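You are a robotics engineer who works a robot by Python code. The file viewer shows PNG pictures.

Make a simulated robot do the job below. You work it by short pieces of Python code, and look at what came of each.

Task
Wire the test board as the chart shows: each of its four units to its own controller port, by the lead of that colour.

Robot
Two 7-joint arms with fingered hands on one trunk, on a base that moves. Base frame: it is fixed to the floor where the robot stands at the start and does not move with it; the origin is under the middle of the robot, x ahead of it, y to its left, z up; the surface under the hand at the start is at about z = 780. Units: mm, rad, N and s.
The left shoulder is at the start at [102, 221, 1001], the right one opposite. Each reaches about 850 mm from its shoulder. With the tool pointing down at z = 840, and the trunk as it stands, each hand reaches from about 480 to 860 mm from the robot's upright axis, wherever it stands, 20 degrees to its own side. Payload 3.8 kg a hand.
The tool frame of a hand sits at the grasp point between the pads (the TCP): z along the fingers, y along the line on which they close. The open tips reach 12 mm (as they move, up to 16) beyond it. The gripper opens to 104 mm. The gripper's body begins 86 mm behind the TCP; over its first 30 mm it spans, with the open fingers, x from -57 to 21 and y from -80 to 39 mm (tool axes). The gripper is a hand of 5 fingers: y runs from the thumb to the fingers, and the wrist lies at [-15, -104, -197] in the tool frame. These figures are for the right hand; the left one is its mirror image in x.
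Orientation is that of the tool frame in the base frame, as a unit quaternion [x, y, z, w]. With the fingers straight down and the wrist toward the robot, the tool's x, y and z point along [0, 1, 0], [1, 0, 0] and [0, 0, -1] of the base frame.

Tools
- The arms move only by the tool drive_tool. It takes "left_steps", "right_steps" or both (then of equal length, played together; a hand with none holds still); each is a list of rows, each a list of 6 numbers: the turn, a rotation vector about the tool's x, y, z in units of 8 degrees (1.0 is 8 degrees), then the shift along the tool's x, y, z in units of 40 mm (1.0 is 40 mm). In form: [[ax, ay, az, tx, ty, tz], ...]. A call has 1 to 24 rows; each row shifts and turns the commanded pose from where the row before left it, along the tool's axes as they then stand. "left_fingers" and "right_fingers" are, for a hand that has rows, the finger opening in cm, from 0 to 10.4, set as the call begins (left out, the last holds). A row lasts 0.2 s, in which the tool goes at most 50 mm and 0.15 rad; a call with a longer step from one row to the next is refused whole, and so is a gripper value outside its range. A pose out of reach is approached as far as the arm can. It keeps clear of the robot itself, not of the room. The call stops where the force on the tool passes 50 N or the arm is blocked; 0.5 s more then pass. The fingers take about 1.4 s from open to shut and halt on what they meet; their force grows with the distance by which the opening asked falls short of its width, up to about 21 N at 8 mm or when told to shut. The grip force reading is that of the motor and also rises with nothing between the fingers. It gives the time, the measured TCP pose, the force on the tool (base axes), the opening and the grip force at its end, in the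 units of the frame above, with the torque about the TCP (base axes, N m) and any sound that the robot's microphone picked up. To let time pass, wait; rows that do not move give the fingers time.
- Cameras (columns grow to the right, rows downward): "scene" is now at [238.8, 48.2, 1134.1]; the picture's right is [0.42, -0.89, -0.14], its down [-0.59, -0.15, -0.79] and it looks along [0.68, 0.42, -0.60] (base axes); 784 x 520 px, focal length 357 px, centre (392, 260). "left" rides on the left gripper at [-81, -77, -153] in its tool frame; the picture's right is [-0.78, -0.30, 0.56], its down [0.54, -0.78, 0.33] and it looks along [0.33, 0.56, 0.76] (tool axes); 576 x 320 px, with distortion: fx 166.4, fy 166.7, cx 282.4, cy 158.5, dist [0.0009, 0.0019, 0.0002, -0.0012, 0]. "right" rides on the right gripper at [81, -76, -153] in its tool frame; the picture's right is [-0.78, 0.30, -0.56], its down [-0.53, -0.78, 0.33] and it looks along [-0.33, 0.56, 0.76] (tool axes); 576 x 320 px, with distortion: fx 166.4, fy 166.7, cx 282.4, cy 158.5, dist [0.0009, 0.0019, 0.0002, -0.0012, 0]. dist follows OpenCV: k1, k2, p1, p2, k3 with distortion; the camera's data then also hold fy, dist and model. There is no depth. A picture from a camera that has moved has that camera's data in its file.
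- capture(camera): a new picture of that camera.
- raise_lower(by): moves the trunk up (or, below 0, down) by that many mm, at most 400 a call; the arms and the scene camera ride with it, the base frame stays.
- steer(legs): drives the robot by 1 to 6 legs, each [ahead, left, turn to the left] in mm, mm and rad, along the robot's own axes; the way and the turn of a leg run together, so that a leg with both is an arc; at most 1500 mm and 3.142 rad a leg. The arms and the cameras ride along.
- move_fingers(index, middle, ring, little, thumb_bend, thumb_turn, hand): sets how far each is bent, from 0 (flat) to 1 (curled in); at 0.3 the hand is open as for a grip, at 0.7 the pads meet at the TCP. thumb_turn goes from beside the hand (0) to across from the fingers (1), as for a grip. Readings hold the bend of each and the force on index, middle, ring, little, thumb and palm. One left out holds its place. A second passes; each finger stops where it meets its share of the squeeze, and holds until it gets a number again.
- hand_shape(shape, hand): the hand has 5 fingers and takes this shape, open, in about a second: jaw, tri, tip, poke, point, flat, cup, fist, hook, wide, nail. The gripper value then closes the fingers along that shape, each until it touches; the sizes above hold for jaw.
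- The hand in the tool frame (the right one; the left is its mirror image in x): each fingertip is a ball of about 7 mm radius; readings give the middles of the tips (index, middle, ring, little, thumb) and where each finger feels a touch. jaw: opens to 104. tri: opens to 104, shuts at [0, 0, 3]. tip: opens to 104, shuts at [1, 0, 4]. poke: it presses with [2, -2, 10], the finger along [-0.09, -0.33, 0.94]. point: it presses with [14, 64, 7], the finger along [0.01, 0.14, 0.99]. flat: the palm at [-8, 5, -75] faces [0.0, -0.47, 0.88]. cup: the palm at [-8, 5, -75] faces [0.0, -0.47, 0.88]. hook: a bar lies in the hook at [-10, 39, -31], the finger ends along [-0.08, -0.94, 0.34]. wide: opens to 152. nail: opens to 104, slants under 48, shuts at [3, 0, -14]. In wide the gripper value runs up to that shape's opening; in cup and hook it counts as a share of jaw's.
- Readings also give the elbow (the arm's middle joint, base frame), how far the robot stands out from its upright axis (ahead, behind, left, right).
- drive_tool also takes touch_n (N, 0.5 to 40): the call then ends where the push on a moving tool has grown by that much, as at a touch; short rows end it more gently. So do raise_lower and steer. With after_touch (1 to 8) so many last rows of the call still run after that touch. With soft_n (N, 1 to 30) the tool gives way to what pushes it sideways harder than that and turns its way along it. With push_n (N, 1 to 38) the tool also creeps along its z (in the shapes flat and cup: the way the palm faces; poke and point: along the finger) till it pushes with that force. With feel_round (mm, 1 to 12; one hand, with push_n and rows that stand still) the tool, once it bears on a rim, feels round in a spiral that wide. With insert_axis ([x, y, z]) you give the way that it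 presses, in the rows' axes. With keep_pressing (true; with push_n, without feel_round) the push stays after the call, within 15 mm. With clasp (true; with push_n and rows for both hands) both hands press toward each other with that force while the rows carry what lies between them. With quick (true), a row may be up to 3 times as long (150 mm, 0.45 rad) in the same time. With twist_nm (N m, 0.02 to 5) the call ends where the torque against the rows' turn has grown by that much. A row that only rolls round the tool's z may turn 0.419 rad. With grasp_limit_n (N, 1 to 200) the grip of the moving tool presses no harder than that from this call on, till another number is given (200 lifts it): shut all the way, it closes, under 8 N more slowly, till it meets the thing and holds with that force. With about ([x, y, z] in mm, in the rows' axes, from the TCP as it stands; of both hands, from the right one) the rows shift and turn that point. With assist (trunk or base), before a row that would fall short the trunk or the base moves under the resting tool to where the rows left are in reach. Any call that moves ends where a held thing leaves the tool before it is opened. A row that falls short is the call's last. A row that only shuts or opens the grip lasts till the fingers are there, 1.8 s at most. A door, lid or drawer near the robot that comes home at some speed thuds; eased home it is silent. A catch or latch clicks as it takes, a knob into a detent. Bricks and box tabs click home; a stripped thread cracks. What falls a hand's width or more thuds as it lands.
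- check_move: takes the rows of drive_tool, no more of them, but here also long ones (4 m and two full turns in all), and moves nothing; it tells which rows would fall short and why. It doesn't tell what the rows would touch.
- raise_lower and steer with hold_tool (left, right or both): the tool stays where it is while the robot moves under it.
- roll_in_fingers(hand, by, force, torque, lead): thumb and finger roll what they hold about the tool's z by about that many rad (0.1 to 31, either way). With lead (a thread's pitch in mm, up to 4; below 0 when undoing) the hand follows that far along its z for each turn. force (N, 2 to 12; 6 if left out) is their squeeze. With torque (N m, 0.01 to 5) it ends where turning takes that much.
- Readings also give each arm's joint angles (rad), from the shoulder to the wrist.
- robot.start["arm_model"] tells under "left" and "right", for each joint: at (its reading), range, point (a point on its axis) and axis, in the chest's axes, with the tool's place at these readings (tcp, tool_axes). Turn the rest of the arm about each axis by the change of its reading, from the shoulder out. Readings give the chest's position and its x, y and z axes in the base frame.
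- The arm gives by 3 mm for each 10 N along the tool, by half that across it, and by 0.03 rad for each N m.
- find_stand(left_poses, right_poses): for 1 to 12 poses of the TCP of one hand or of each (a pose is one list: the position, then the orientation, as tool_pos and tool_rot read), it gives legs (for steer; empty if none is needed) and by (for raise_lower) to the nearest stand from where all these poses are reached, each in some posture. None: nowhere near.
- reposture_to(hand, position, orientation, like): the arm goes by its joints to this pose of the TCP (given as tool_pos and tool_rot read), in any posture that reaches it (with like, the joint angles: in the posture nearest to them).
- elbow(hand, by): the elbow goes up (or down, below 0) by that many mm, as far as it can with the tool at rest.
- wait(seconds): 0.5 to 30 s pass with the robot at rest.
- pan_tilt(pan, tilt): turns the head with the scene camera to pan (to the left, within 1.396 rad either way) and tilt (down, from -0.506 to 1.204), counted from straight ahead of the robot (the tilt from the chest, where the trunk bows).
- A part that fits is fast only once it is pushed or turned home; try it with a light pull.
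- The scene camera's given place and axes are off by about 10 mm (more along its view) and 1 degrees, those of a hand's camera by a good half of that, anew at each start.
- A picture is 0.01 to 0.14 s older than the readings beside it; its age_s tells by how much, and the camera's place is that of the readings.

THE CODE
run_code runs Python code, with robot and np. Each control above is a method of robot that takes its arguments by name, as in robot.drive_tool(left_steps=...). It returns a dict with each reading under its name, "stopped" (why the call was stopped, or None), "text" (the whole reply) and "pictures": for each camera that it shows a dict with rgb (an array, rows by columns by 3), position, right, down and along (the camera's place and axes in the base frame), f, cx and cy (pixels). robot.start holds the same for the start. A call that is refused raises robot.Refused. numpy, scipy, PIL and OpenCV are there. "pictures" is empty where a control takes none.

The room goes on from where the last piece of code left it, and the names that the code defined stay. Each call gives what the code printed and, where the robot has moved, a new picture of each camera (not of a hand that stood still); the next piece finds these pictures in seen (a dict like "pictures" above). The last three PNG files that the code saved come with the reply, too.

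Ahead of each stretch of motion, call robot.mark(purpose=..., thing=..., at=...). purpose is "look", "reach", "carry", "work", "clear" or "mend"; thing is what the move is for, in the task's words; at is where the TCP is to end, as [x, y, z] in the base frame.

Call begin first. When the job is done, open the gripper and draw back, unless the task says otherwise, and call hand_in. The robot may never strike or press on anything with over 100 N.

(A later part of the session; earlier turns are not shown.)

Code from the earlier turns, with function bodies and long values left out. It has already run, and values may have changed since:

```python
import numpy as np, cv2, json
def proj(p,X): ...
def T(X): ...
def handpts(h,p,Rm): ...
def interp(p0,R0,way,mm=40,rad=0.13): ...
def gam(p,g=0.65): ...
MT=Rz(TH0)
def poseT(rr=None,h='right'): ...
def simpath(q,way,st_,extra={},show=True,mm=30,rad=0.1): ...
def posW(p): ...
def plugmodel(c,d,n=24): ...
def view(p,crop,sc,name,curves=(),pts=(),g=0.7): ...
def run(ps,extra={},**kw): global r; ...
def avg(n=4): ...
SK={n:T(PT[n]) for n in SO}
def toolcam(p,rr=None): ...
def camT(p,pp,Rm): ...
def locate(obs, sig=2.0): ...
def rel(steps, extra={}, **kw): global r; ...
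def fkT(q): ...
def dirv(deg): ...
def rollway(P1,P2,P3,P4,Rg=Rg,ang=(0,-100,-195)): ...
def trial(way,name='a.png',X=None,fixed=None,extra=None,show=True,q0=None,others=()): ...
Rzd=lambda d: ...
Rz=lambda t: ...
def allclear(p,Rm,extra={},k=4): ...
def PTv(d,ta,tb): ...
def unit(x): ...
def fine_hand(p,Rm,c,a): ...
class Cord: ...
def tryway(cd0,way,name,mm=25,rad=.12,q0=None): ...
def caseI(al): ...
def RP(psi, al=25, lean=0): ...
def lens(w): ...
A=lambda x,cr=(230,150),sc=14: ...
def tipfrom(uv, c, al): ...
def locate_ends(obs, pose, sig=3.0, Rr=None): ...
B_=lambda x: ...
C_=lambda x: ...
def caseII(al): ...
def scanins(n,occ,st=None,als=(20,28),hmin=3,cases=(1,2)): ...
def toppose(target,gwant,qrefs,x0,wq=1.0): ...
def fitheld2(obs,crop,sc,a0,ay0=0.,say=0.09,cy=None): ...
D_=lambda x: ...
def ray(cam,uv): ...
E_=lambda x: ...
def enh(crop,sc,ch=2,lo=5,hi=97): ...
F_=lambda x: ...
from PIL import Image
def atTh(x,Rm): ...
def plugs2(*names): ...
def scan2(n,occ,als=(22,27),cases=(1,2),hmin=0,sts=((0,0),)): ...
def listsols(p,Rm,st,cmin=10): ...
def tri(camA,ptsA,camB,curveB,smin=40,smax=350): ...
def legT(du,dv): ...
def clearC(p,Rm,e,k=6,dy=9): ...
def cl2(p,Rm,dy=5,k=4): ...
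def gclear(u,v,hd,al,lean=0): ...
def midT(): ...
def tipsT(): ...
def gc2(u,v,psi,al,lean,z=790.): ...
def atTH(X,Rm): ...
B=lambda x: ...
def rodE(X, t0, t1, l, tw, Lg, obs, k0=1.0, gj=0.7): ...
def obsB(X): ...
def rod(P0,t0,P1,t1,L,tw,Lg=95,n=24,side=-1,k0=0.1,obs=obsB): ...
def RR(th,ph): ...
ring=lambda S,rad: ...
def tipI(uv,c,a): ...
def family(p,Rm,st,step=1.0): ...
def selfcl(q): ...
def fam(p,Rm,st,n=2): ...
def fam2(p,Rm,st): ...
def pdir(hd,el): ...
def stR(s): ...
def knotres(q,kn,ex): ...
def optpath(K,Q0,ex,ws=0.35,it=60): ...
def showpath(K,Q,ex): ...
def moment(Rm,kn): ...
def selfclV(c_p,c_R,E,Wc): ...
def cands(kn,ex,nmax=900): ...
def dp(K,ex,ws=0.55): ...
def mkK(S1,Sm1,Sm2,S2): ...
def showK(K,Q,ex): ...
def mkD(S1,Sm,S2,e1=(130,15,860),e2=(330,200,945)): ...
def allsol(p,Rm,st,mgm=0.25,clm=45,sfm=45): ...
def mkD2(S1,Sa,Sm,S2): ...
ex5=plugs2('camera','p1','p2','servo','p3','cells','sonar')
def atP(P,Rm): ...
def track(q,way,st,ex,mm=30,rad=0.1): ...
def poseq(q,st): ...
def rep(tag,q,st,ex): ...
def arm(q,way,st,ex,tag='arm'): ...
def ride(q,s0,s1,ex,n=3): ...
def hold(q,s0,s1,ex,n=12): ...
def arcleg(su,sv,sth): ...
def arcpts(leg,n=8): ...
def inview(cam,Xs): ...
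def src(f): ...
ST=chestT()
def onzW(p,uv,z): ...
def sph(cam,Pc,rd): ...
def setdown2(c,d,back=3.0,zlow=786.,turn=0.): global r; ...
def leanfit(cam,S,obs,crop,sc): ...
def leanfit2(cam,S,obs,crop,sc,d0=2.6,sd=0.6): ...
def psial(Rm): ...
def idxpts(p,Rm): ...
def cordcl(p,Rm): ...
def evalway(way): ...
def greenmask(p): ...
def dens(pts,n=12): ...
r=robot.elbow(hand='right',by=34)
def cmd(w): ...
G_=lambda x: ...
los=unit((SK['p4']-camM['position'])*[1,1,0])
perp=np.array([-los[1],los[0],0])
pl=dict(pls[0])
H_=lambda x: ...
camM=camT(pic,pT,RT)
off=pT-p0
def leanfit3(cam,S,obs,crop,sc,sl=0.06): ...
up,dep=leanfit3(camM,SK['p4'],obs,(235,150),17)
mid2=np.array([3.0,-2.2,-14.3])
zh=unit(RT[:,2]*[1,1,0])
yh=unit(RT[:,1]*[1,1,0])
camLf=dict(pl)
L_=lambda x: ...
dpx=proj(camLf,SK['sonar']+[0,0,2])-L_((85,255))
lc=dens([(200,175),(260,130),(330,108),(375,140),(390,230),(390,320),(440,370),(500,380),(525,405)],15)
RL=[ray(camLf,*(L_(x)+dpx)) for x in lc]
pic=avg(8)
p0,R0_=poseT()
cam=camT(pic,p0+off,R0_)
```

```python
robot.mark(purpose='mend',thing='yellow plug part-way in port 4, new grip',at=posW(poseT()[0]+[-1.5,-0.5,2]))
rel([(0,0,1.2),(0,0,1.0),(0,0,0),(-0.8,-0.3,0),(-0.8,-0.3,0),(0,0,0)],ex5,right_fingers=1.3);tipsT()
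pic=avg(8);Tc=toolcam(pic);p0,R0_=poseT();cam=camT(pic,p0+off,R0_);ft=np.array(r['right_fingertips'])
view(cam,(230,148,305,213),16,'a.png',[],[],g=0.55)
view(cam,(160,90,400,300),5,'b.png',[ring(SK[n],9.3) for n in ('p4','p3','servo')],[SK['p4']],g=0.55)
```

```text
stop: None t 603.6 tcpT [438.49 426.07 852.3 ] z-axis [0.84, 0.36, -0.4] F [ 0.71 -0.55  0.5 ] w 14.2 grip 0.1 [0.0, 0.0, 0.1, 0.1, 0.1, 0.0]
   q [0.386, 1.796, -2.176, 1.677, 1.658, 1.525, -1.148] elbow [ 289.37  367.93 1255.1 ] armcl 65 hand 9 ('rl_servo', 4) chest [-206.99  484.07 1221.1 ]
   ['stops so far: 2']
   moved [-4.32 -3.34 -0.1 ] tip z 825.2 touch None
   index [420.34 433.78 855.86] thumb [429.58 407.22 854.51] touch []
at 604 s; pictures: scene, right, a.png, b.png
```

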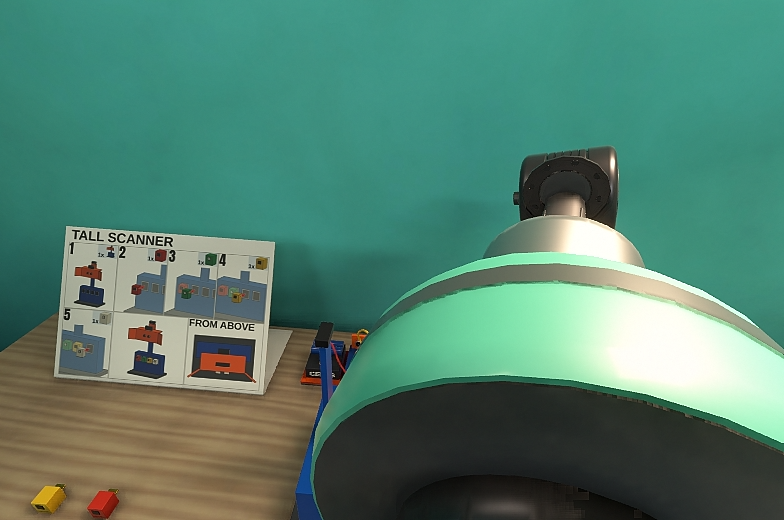

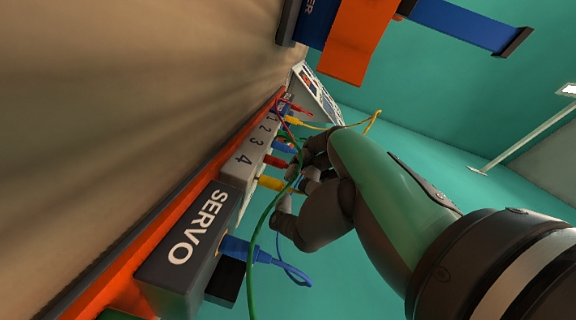

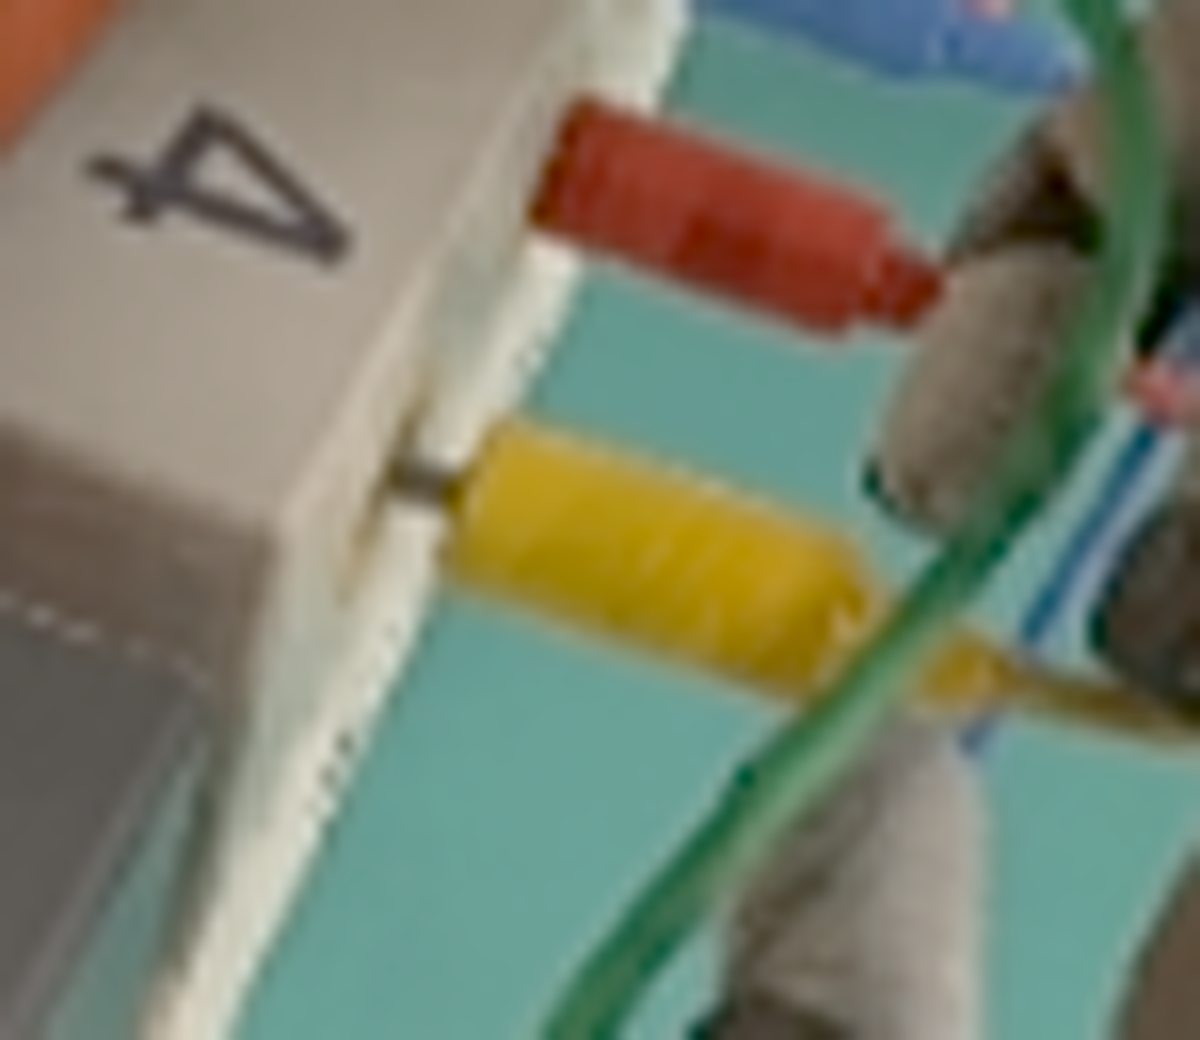

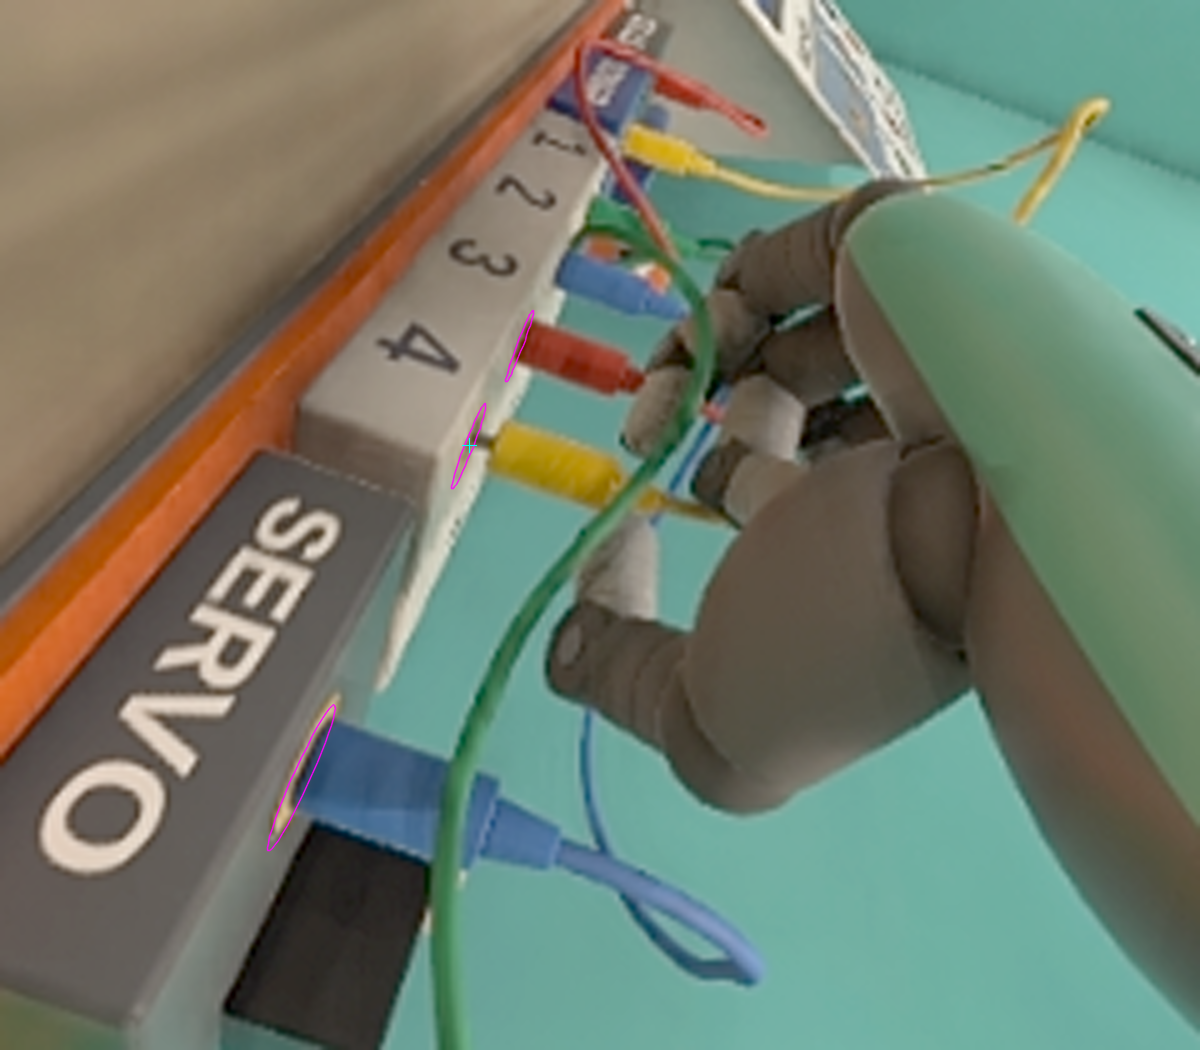

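```python
H_=lambda x:A(x,(230,148),16)
pT,RT=locate(dict(p4=H_((388,474)),p3=H_((553,158)),servo=A((308,765),(160,90),5)),sig=3);camM=camT(pic,pT,RT);off=pT-p0
up,dep=leanfit3(camM,SK['p4'],{12.5:(478,505),-12.5:(845,632),-22.5:(1000,682)},(230,148),16,0.03)
view(camM,(230,148,305,213),16,'a.png',plugmodel(SK['p4']+up*(26-dep),-up)+plugmodel(SK['p3']+[0,0,13],[0,0,-1.]),[],g=0.55)
rl=SK['p4']+up*(38.5-dep+5.5);d=rl-(pT+RT@mid2);print('relief - pinch',d,'along z %.1f y %.1f'%(d@zh,d@yh),'lean los %.3f perp %.3f'%(up@los,up@perp))
d0=SK['p4']-(pT+RT@mid2);print('socket - pinch along z %.1f y %.1f'%(d0@zh,d0@yh))
```

```text
shift [ 1.67 -1.01 -0.95  0.48 -0.1  -0.25] res [ 0.18  0.06 -0.12  0.01 -0.07 -0.03]
lean [-0.029, 0.002] depth 7.3 res [ 0.9  0.3  0.5 -0.1 -1.4 -0.1 -1.   0.1]
relief - pinch [2.78 3.88 2.49] along z 4.1 y 2.5 lean los -0.019 perp 0.023
socket - pinch along z 5.0 y 2.0
at 604 s; pictures: a.png
```

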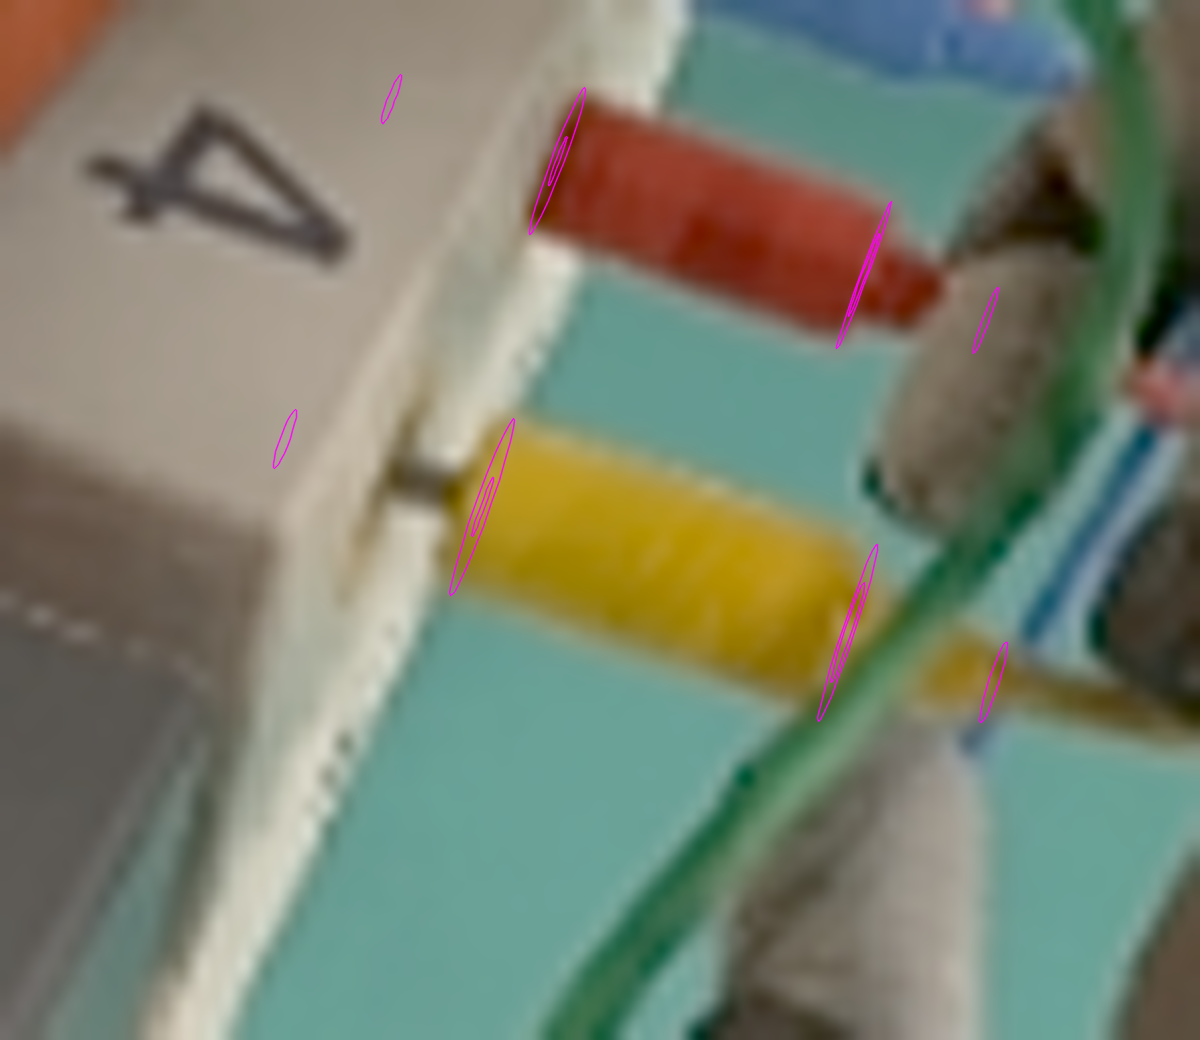

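```python
mv=1.7*zh+2.0*yh+[0,0,2.8]
rel([tuple(mv/2)]*2+[(0,0,0)]*4,ex5,right_fingers=0,grasp_limit_n=7);tipsT()
pic=avg(8);Tc=toolcam(pic);p0,R0_=poseT();cam=camT(pic,p0+off,R0_);ft=np.array(r['right_fingertips'])
view(cam,(230,148,305,213),16,'a.png',[],[],g=0.55)
view(cam,(160,90,400,300),5,'b.png',[ring(SK[n],9.3) for n in ('p4','p3','servo')],[SK['p4']],g=0.55)
```

```text
stop: None t 605.5 tcpT [441.13 429.73 855.9 ] z-axis [0.84, 0.36, -0.4] F [0.31 1.06 2.4 ] w 0.3 grip 4.1 [5.7, 0.0, 0.1, 0.1, 3.7, 0.0]
   q [0.387, 1.813, -2.162, 1.689, 1.649, 1.508, -1.148] elbow [ 288.81  366.1  1257.1 ] armcl 68 hand 8 ('rl_p3', 0) chest [-207.17  484.2  1221.1 ]
   ['stops so far: 2']
   moved [2.65 3.66 3.6 ] tip z 828.8 touch [[5.8, -1.2, -9.9], None, None, None, [2.7, -7.2, -13.4]]
   index [427.19 428.21 857.21] thumb [432.08 413.04 860.25] touch [[431.1, 424.3, 854.5], None, None, None, [431.6, 417.9, 858.6]]
at 606 s; pictures: scene, right, a.png, b.png
```

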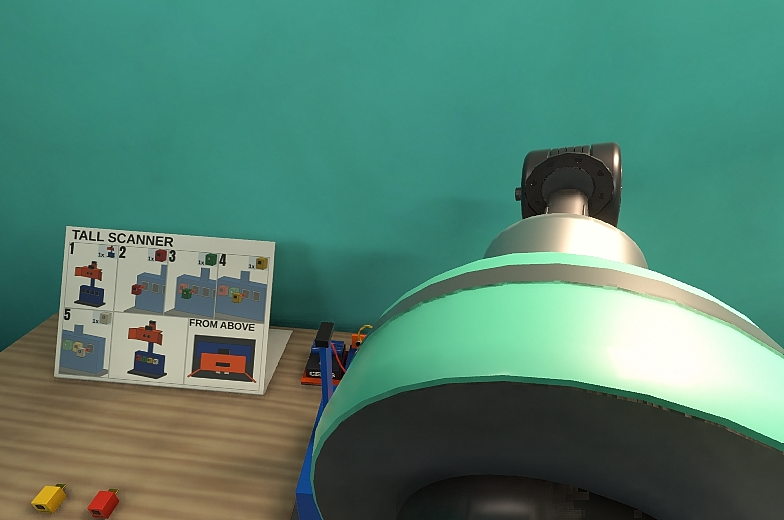

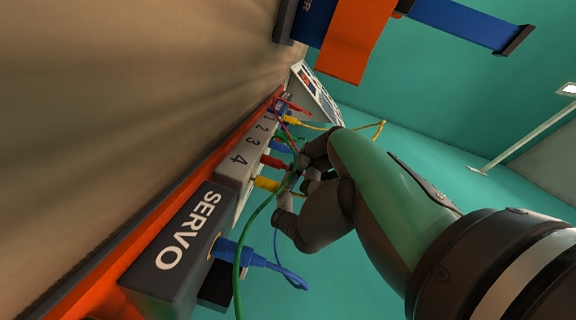

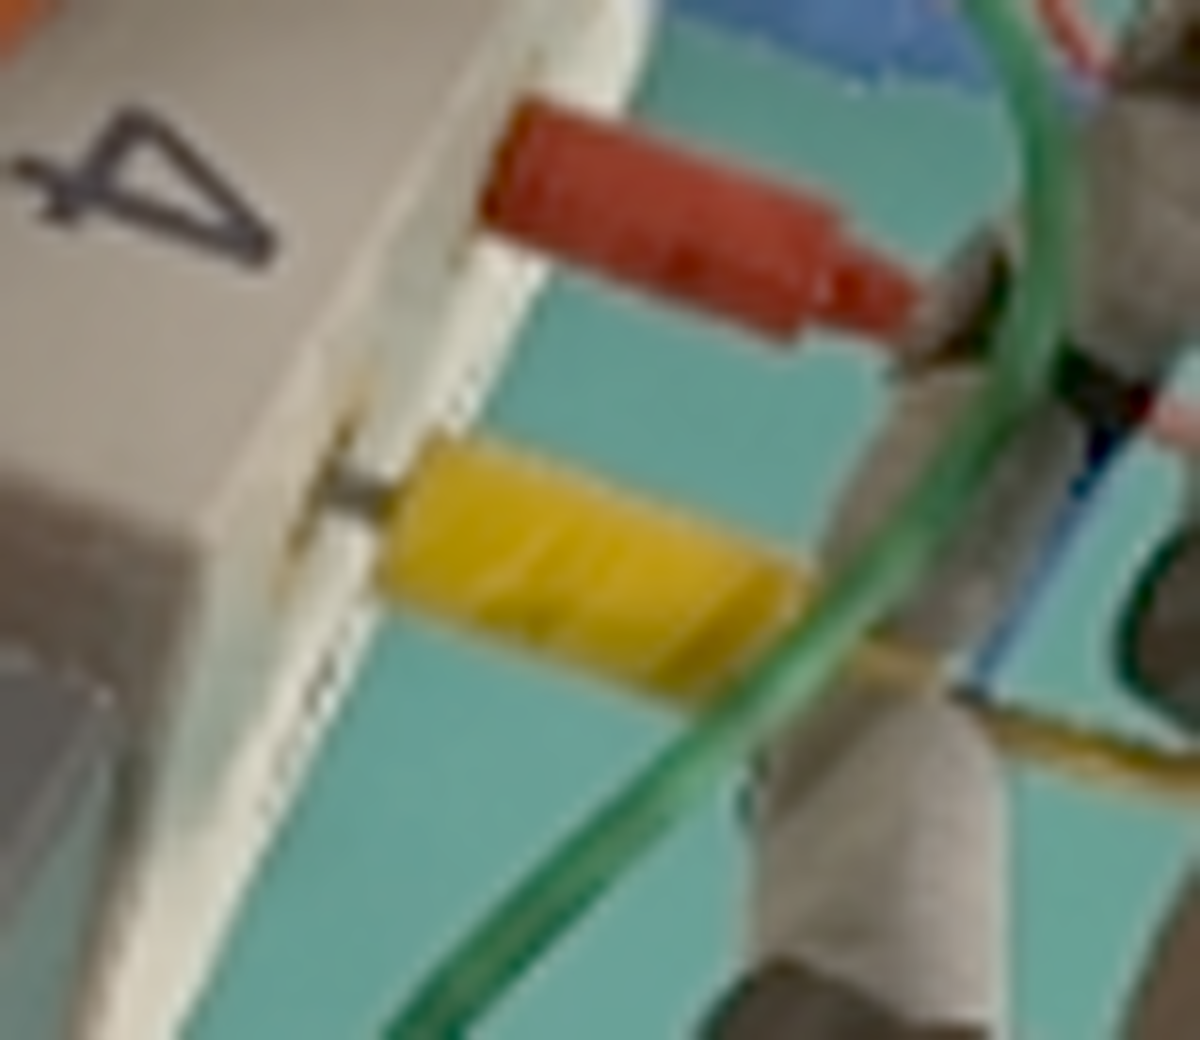

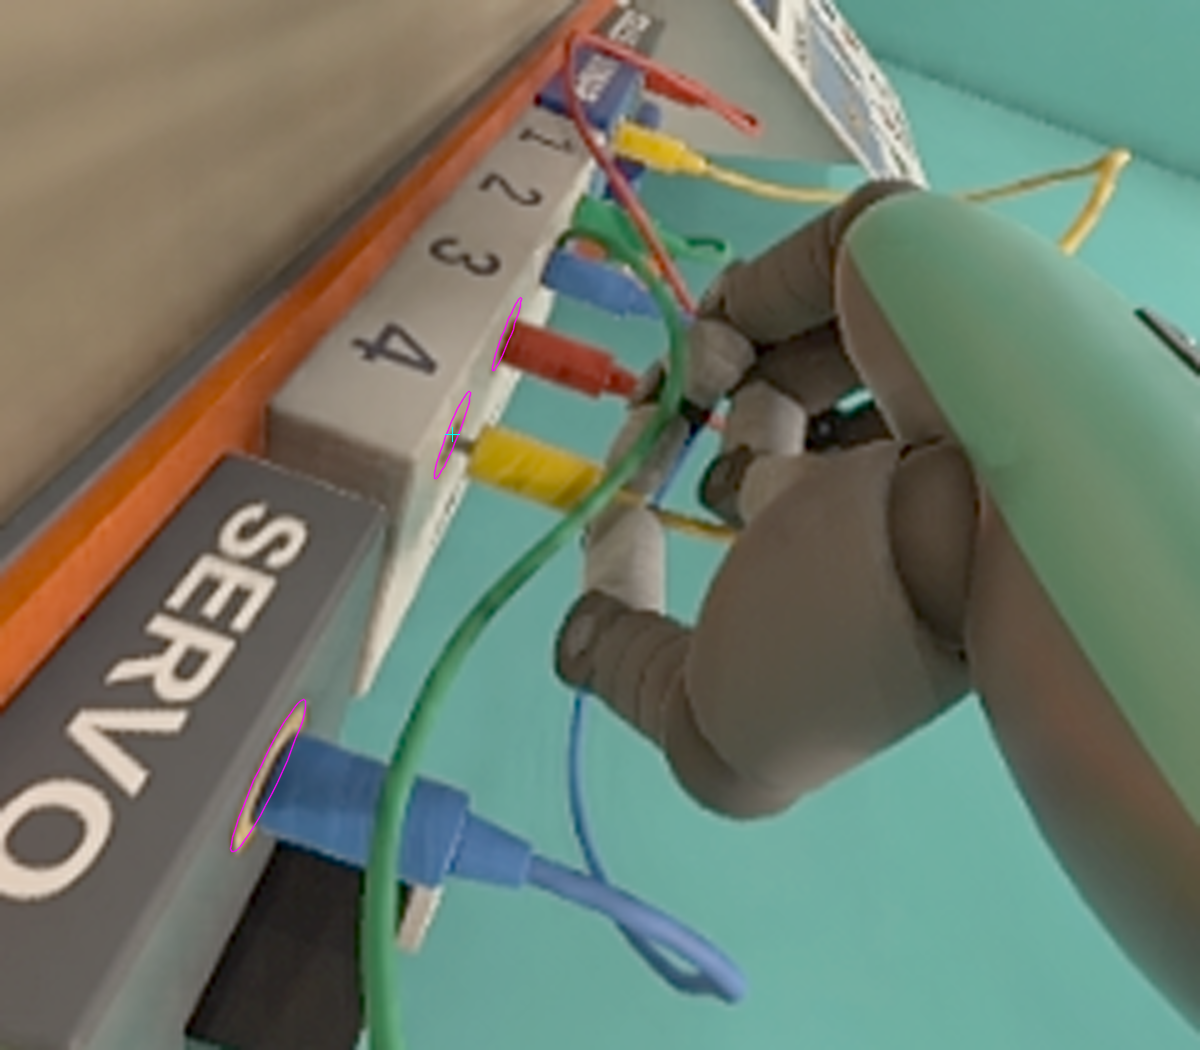

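```python
pT,RT=locate(dict(p4=H_((323,485)),p3=H_((503,160)),servo=A((269,776),(160,90),5)),sig=3);camM=camT(pic,pT,RT);off=pT-p0
up,dep=leanfit3(camM,SK['p4'],{12.5:(408,518),-12.5:(780,650)},(230,148),16,0.03)
d0=SK['p4']-(pT+RT@((ft[0]+ft[4])/2));print('socket - balls along z %.1f y %.1f'%(d0@zh,d0@yh),'lean perp %.3f'%(up@perp))
sh=np.clip(d0@zh-1.4,0,1.6)*zh+0.6*yh;print(sh)
robot.mark(purpose='work',thing='yellow lead plug home in port 4',at=posW(poseT()[0]-[0,0,15]))
rel([tuple(sh/3+[0,0,-1.5])]*3+[(0,0,-1.5)]*10,ex5,right_fingers=0,grasp_limit_n=18,touch_n=21);tipsT()
pic=avg(8);Tc=toolcam(pic);p0,R0_=poseT();cam=camT(pic,p0+off,R0_);ft=np.array(r['right_fingertips'])
view(cam,(230,148,305,213),16,'a.png',plugmodel(SK['p4']+[0,0,13],[0,0,-1.])+plugmodel(SK['p3']+[0,0,13],[0,0,-1.]),[],g=0.55)
```

```text
shift [-0.45 -1.28 -1.04 -3.04 -0.02  0.34] res [ 0.05 -0.18 -0.28  0.01  0.11  0.11]
lean [-0.002, -0.0] depth 7.7 res [ 0.5 -0.8 -0.2  0.1 -0.1 -0. ]
socket - balls along z 3.0 y 0.8 lean perp 0.001
[1.24 1.18 0.  ]
stop: stopped in row 11 (right hand): the force on the tool changed by as much as was asked; the commanded pose now lies on the row's line, as far along as the tool got t 608.2 tcpT [442.37 431.94 850.1 ] z-axis [0.84, 0.36, -0.4] F [1.04 0.61 5.2 ] w 0.0 grip 18.0 [21.2, 0.1, 0.0, 0.0, 16.9, 0.0]
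   q [0.387, 1.789, -2.164, 1.669, 1.665, 1.517, -1.154] elbow [ 289.47  370.04 1251.7 ] armcl 69 hand 6 ('rl_p3', 0) chest [-208.38  483.73 1221.8 ]
   ['heard: snap', 'stops so far: 2', "stopped in row 11 (right hand): the force on the tool changed by as much as was asked; the commanded pose now lies on the row's line, as far along as the tool got"]
   moved [ 1.24  2.2  -5.8 ] tip z 823.0 touch [[5.9, -0.4, -9.5], None, None, None, [3.9, -6.8, -11.9]]
   index [428.08 428.28 852.43] thumb [433.31 415.23 854.36] touch [[432.3, 427.3, 848.4], None, None, None, [433.5, 420.8, 851.1]]
at 608 s; pictures: scene, right, a.png
```

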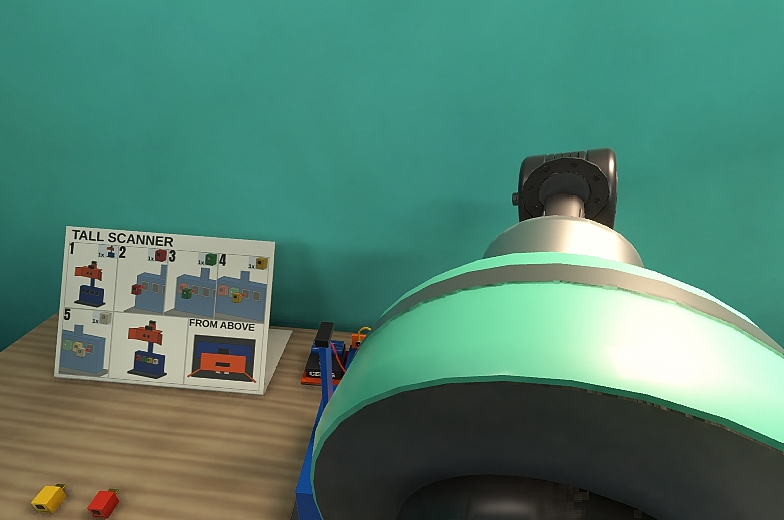

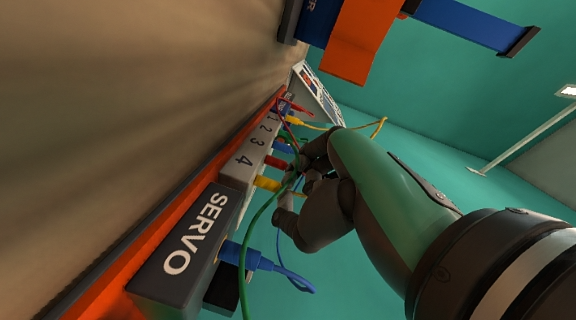

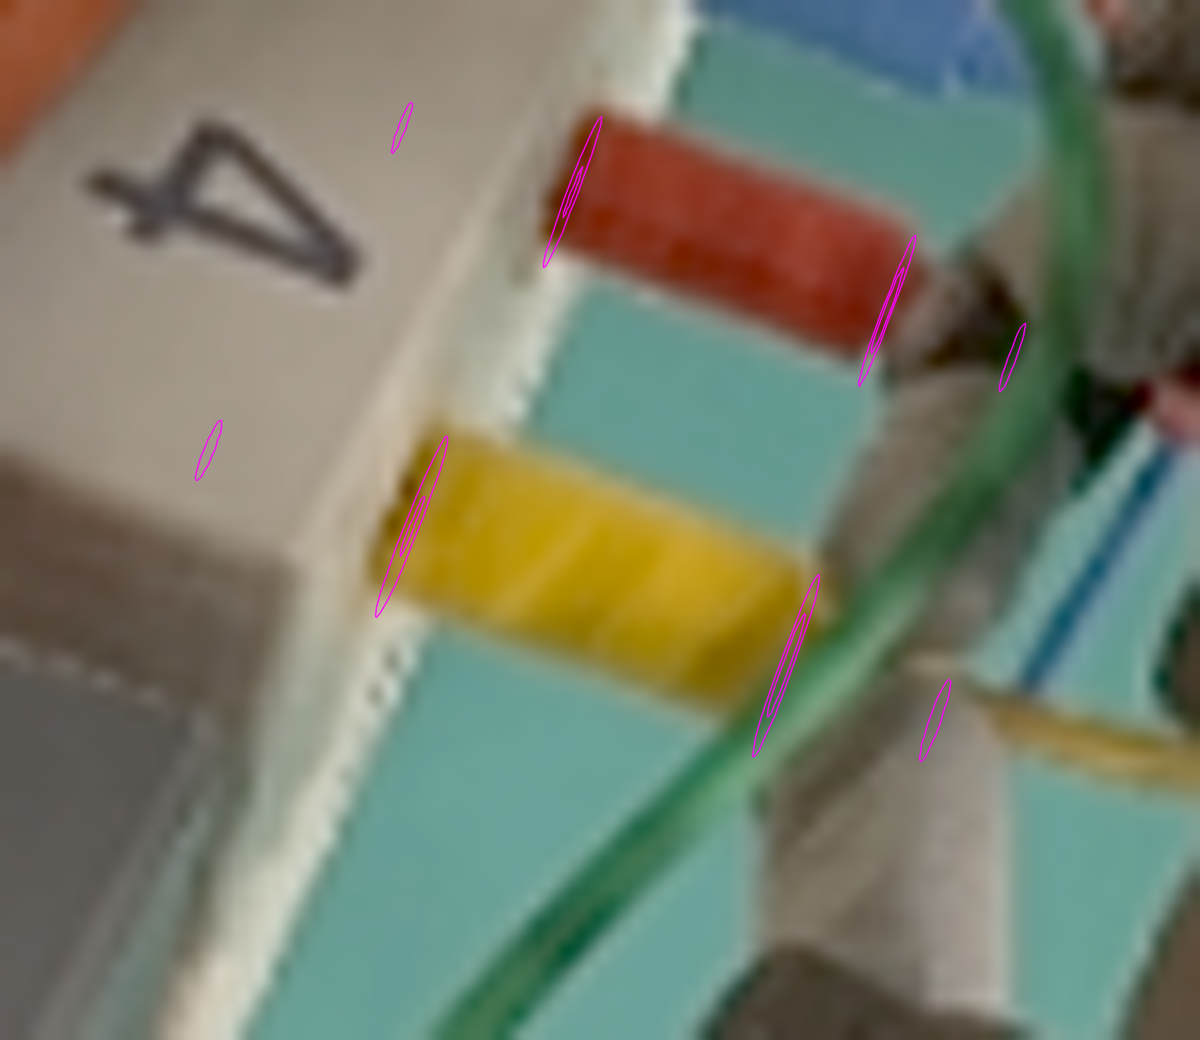

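```python
rel([(-0.1,-0.1,1.5)]*4,ex5,touch_n=9.0);tipsT()
pic=avg(8);Tc=toolcam(pic);p0,R0_=poseT();cam=camT(pic,p0+off,R0_);ft=np.array(r['right_fingertips'])
view(cam,(230,148,305,213),16,'a.png',[],[],g=0.55)
view(cam,(160,90,400,320),5,'b.png',[],[],g=0.55)
pls=[robot.capture(camera='left')['pictures']['left'] for _ in range(6)];pl=dict(pls[0]);pl['rgb']=np.mean([p['rgb'].astype(float) for p in pls],0).round().astype(np.uint8)
Image.fromarray(cv2.resize(gam(pl,0.7)[30:140,430:560],None,fx=9,fy=9,interpolation=cv2.INTER_CUBIC)).save('c.png')
P,rad=handpts('right',p0,R0_);print(P[:16].round(0).astype(int).tolist())
```

```text
stop: None t 610.1 tcpT [442.28 431.95 854.7 ] z-axis [0.84, 0.36, -0.4] F [-0.68 -0.89 -0.1 ] w 0.0 grip 8.2 [7.0, 0.0, 0.1, 0.1, 7.5, 0.0]
   q [0.384, 1.808, -2.157, 1.689, 1.656, 1.513, -1.155] elbow [ 286.72  367.93 1257.6 ] armcl 69 hand 7 ('rl_p3', 0) chest [-206.66  483.19 1221.3 ]
   ['stops so far: 2']
   moved [-0.1   0.02  4.6 ] tip z 827.6 touch [[5.6, -0.9, -10.7], None, None, None, [5.2, -7.6, -9.3]]
   index [428.89 429.38 855.65] thumb [433.33 414.74 856.25] touch [[431.5, 426.5, 853.8], None, None, None, [435.4, 420.9, 853.4]]
[[414, 454, 859], [393, 462, 865], [364, 427, 881], [442, 391, 857], [415, 366, 875], [381, 364, 890], [410, 444, 878], [414, 443, 897], [412, 439, 917], [420, 424, 876], [420, 421, 895], [419, 421, 912], [384, 423, 928], [366, 404, 906], [381, 382, 931], [360, 347, 917]]
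at 610 s; pictures: scene, right, a.png, b.png, c.png
```

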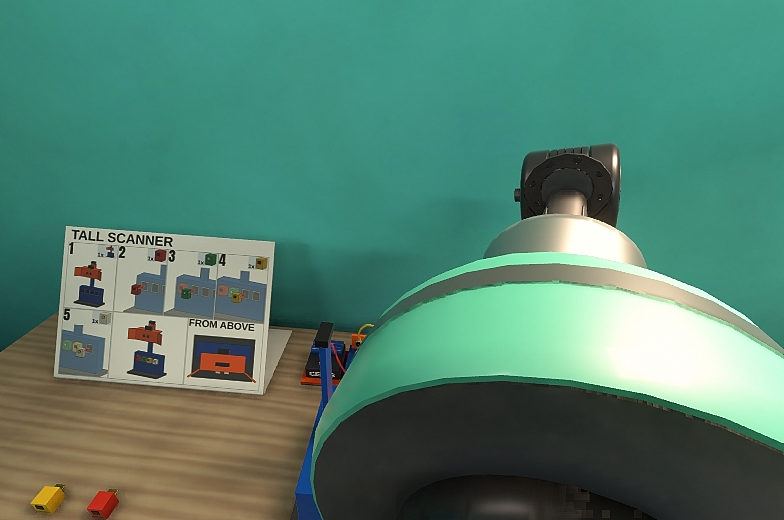

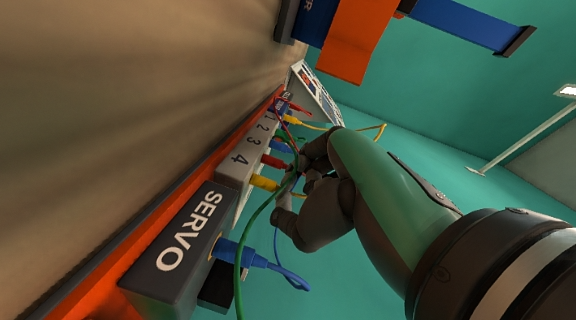

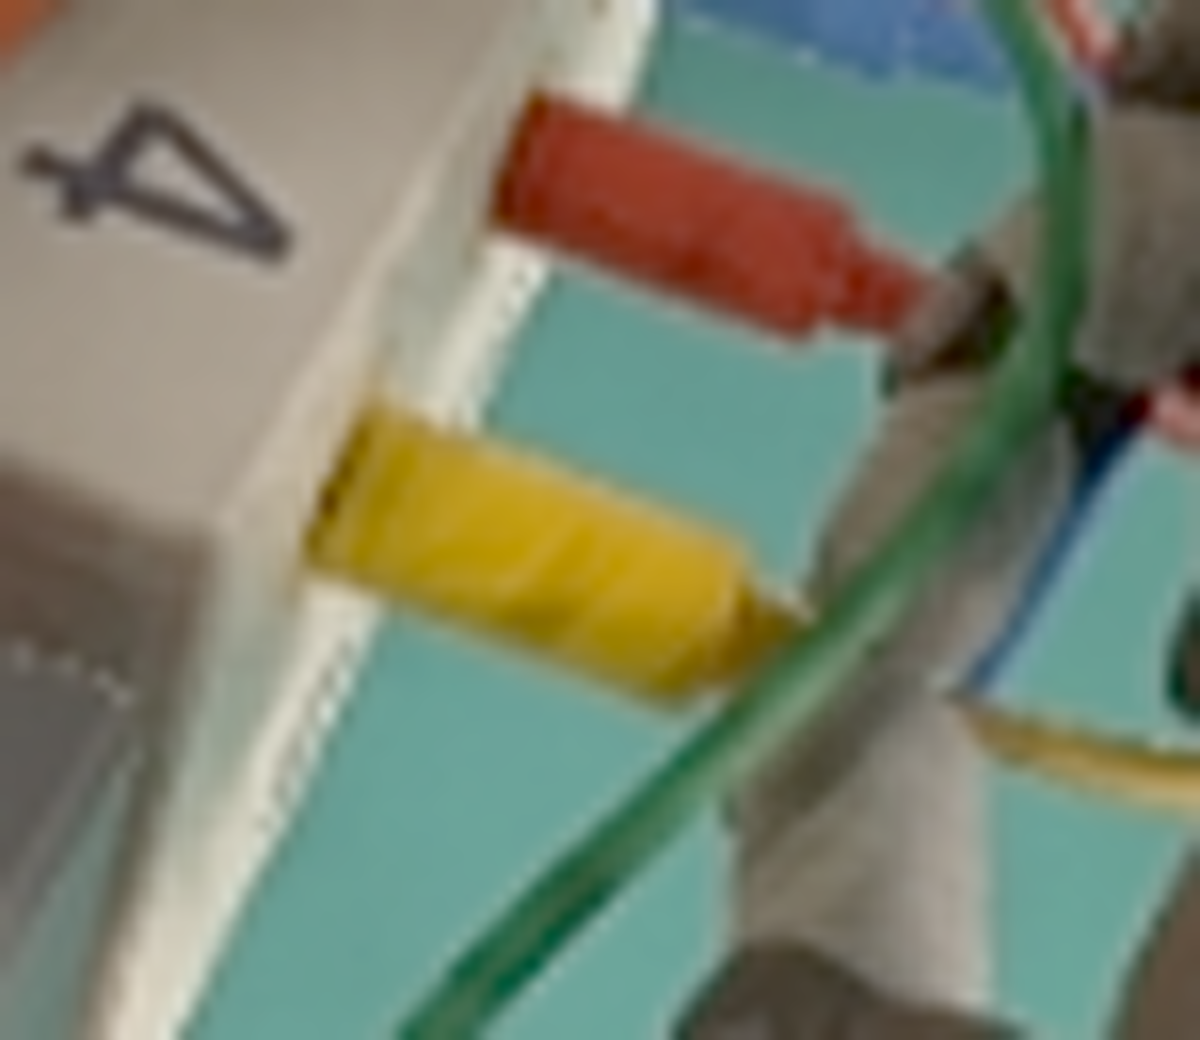

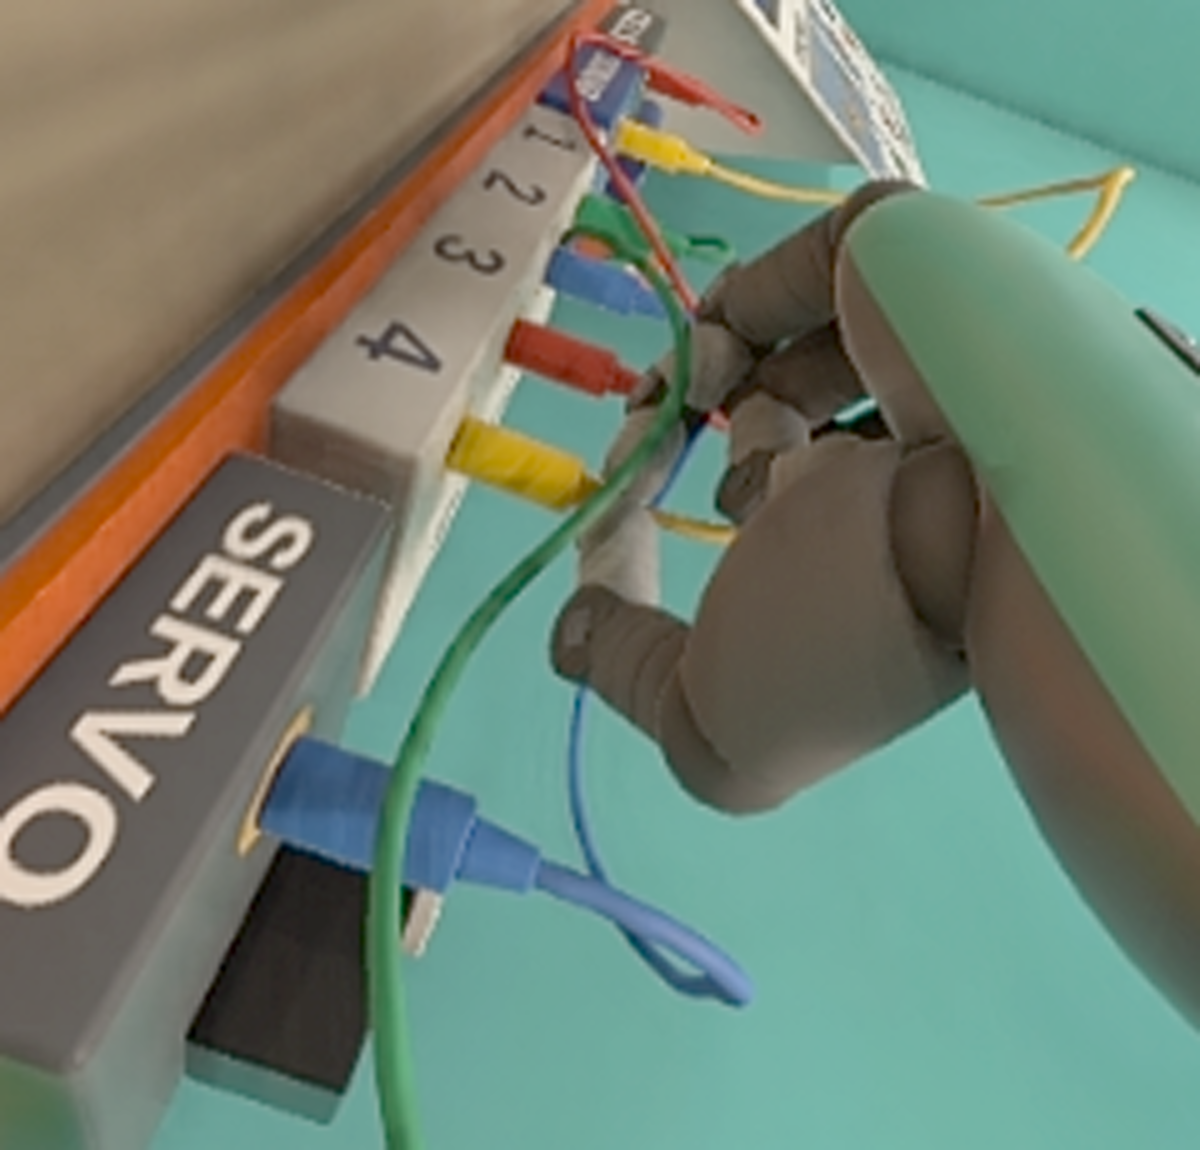

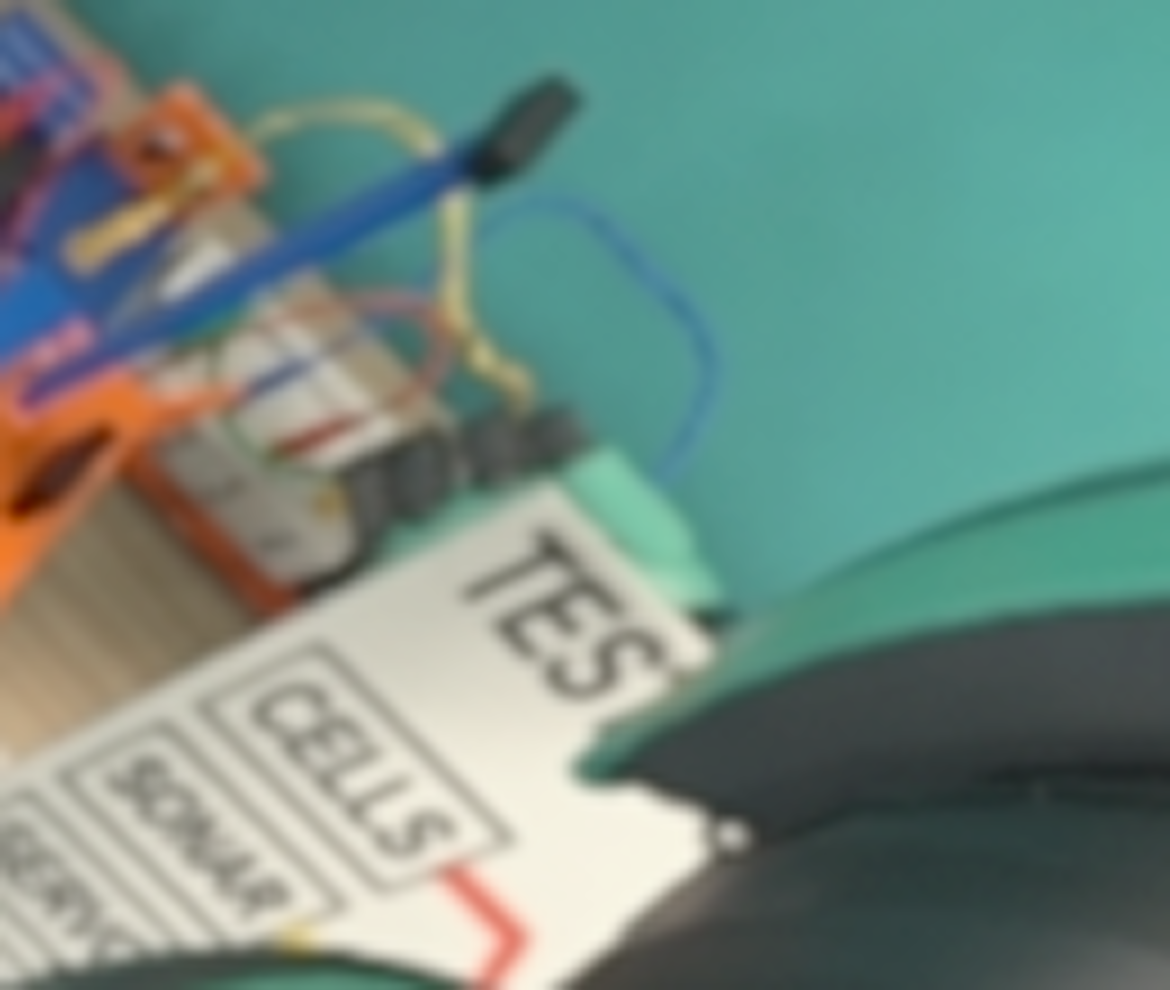

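```python
p0,R0_=poseT();q0=np.array(r['right_joint angles']);c1=mid2.copy();pc=p0+R0_@c1;print(pc,psial(R0_))
ex8=plugs2('camera','p1','p2','servo','p3','cells','sonar','p4')
wayE=[atP(pc+[-3,-1,12],R0_),atP(pc+[-10,-4,26],R0_),atP(pc+[-32,-16,55],RP(-157,-60)),atP(pc+[-50,-36,100],RP(-157,-45)),atP(pc+[-55,-50,140],RP(-157,-25))]
simpath(q0,wayE,ST,ex5)
for w in wayE: print(allclear(*w,ex5,3))
```

```text
[429.94 424.34 857.58] (np.float64(202.64312191201822), np.float64(-66.5708982849797), np.float64(1.475503293853138))
   -> [439.28 430.95 866.7 ] q [0.38, 1.86, -2.14, 1.73, 1.63, 1.5, -1.16] elbow [ 287.51  363.34 1268.92] arm 67 (end 67) hand 12 ('rl_p3', 0) err 0.0
   -> [432.28 427.95 880.7 ] q [0.37, 1.91, -2.14, 1.78, 1.61, 1.5, -1.17] elbow [ 283.5   360.83 1283.06] arm 60 (end 60) hand 26 ('rl_p3', 0) err 0.0
   -> [409.86 415.79 908.03] q [0.29, 2.07, -2.09, 1.92, 1.5, 1.41, -1.09] elbow [ 267.81  361.49 1329.86] arm 48 (end 48) hand 37 ('rl_servo', 3) err 0.0
   -> [390.34 395.15 949.59] q [0.11, 2.29, -2.0, 2.0, 1.31, 1.32, -0.76] elbow [ 243.26  389.38 1389.26] arm 48 (end 71) hand 45 ('chart', 17) err 0.0
   -> [382.15 379.79 985.88] q [-0.12, 2.41, -1.89, 1.93, 1.09, 1.34, -0.28] elbow [ 234.03  439.58 1414.62] arm 90 (end 150) hand 38 ('chart', 17) err 0.0
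[(11.6, 'rl_p3', 0), (21.0, 'pl_p3', 0), (21.2, 'rl_servo', 4)]
[(25.9, 'rl_p3', 0), (30.2, 'rl_servo', 3), (36.3, 'fservo', 3)]
[(48.5, 'chart', 20), (49.8, 'rl_servo', 3), (50.5, 'rib1', 20)]
[(45.5, 'chart', 17), (51.1, 'rib1', 17), (77.7, 'rib2', 2)]
[(68.9, 'chart', 17), (97.6, 'rib2', 1), (102.5, 'rib1', 17)]
at 610 s; pictures: none, as the robot has not moved
```

```python
wayE=[atP(pc+[-3,-1,12],R0_),atP(pc+[-10,-4,26],R0_),atP(pc+[-24,-16,55],RP(-157,-60))]
wayF=[atP(pc+[-32,-36,100],RP(-157,-44)),atP(pc+[-34,-52,142],RP(-157,-25))]
simpath(q0,wayE+wayF,ST,ex5)
robot.mark(purpose='clear',thing='yellow lead plug in port 4',at=posW(wayF[-1][0]))
ps=[(p0,R0_)]*3+interp(p0,R0_,wayE[:2],5,0.06)+interp(*wayE[1],wayE[2:],9,0.06);print(len(ps))
run(ps,ex5,right_fingers=1.6,grasp_limit_n=200)
pic=avg(4);cam=camT(pic,*poseT())
view(cam,(0,0,576,320),2.5,'a.png',[],[],g=0.65)
pls=[robot.capture(camera='left')['pictures']['left'] for _ in range(4)];pl=dict(pls[0]);pl['rgb']=np.mean([p['rgb'].astype(float) for p in pls],0).round().astype(np.uint8)
Image.fromarray(cv2.resize(gam(pl,0.7)[30:140,430:560],None,fx=9,fy=9,interpolation=cv2.INTER_CUBIC)).save('c.png')
```

```text
-> [439.28 430.95 866.7 ] q [0.38, 1.86, -2.14, 1.73, 1.63, 1.5, -1.16] elbow [ 287.51  363.34 1268.92] arm 67 (end 67) hand 12 ('rl_p3', 0) err 0.0
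   -> [432.28 427.95 880.7 ] q [0.37, 1.91, -2.14, 1.78, 1.61, 1.5, -1.17] elbow [ 283.5   360.83 1283.06] arm 60 (end 60) hand 26 ('rl_p3', 0) err 0.0
   -> [417.86 415.79 908.03] q [0.29, 2.07, -2.08, 1.9, 1.5, 1.4, -1.07] elbow [ 268.2   361.48 1328.97] arm 55 (end 55) hand 37 ('rl_servo', 3) err 0.0
   -> [408.21 395.09 949.37] q [0.11, 2.28, -1.97, 1.94, 1.3, 1.3, -0.69] elbow [ 245.37  389.74 1386.62] arm 60 (end 90) hand 59 ('rib1', 17) err 0.0
   -> [403.15 377.79 987.88] q [-0.1, 2.38, -1.88, 1.85, 1.08, 1.35, -0.22] elbow [ 238.12  434.87 1409.29] arm 109 (end 168) hand 56 ('chart', 17) err 0.0
14
stop: None t 614.6 tcpT [418.35 415.21 906.7 ] z-axis [0.8, 0.33, -0.5] F [ 0.47 -0.19  0.2 ] w 16.7 grip 0.0 [0.2, 0.0, 0.0, 0.0, 0.1, 0.0]
   q [0.278, 2.065, -2.082, 1.897, 1.51, 1.412, -1.068] elbow [ 269.31  363.77 1325.3 ] armcl 55 hand 48 ('rl_servo', 3) chest [-205.78  484.04 1221.1 ]
   ['stops so far: 2']
   pinch [405.61 409.03 912.23] err [ 0.48 -0.59 -1.33] rot 0.006
at 615 s; pictures: scene, right, a.png, c.png
```

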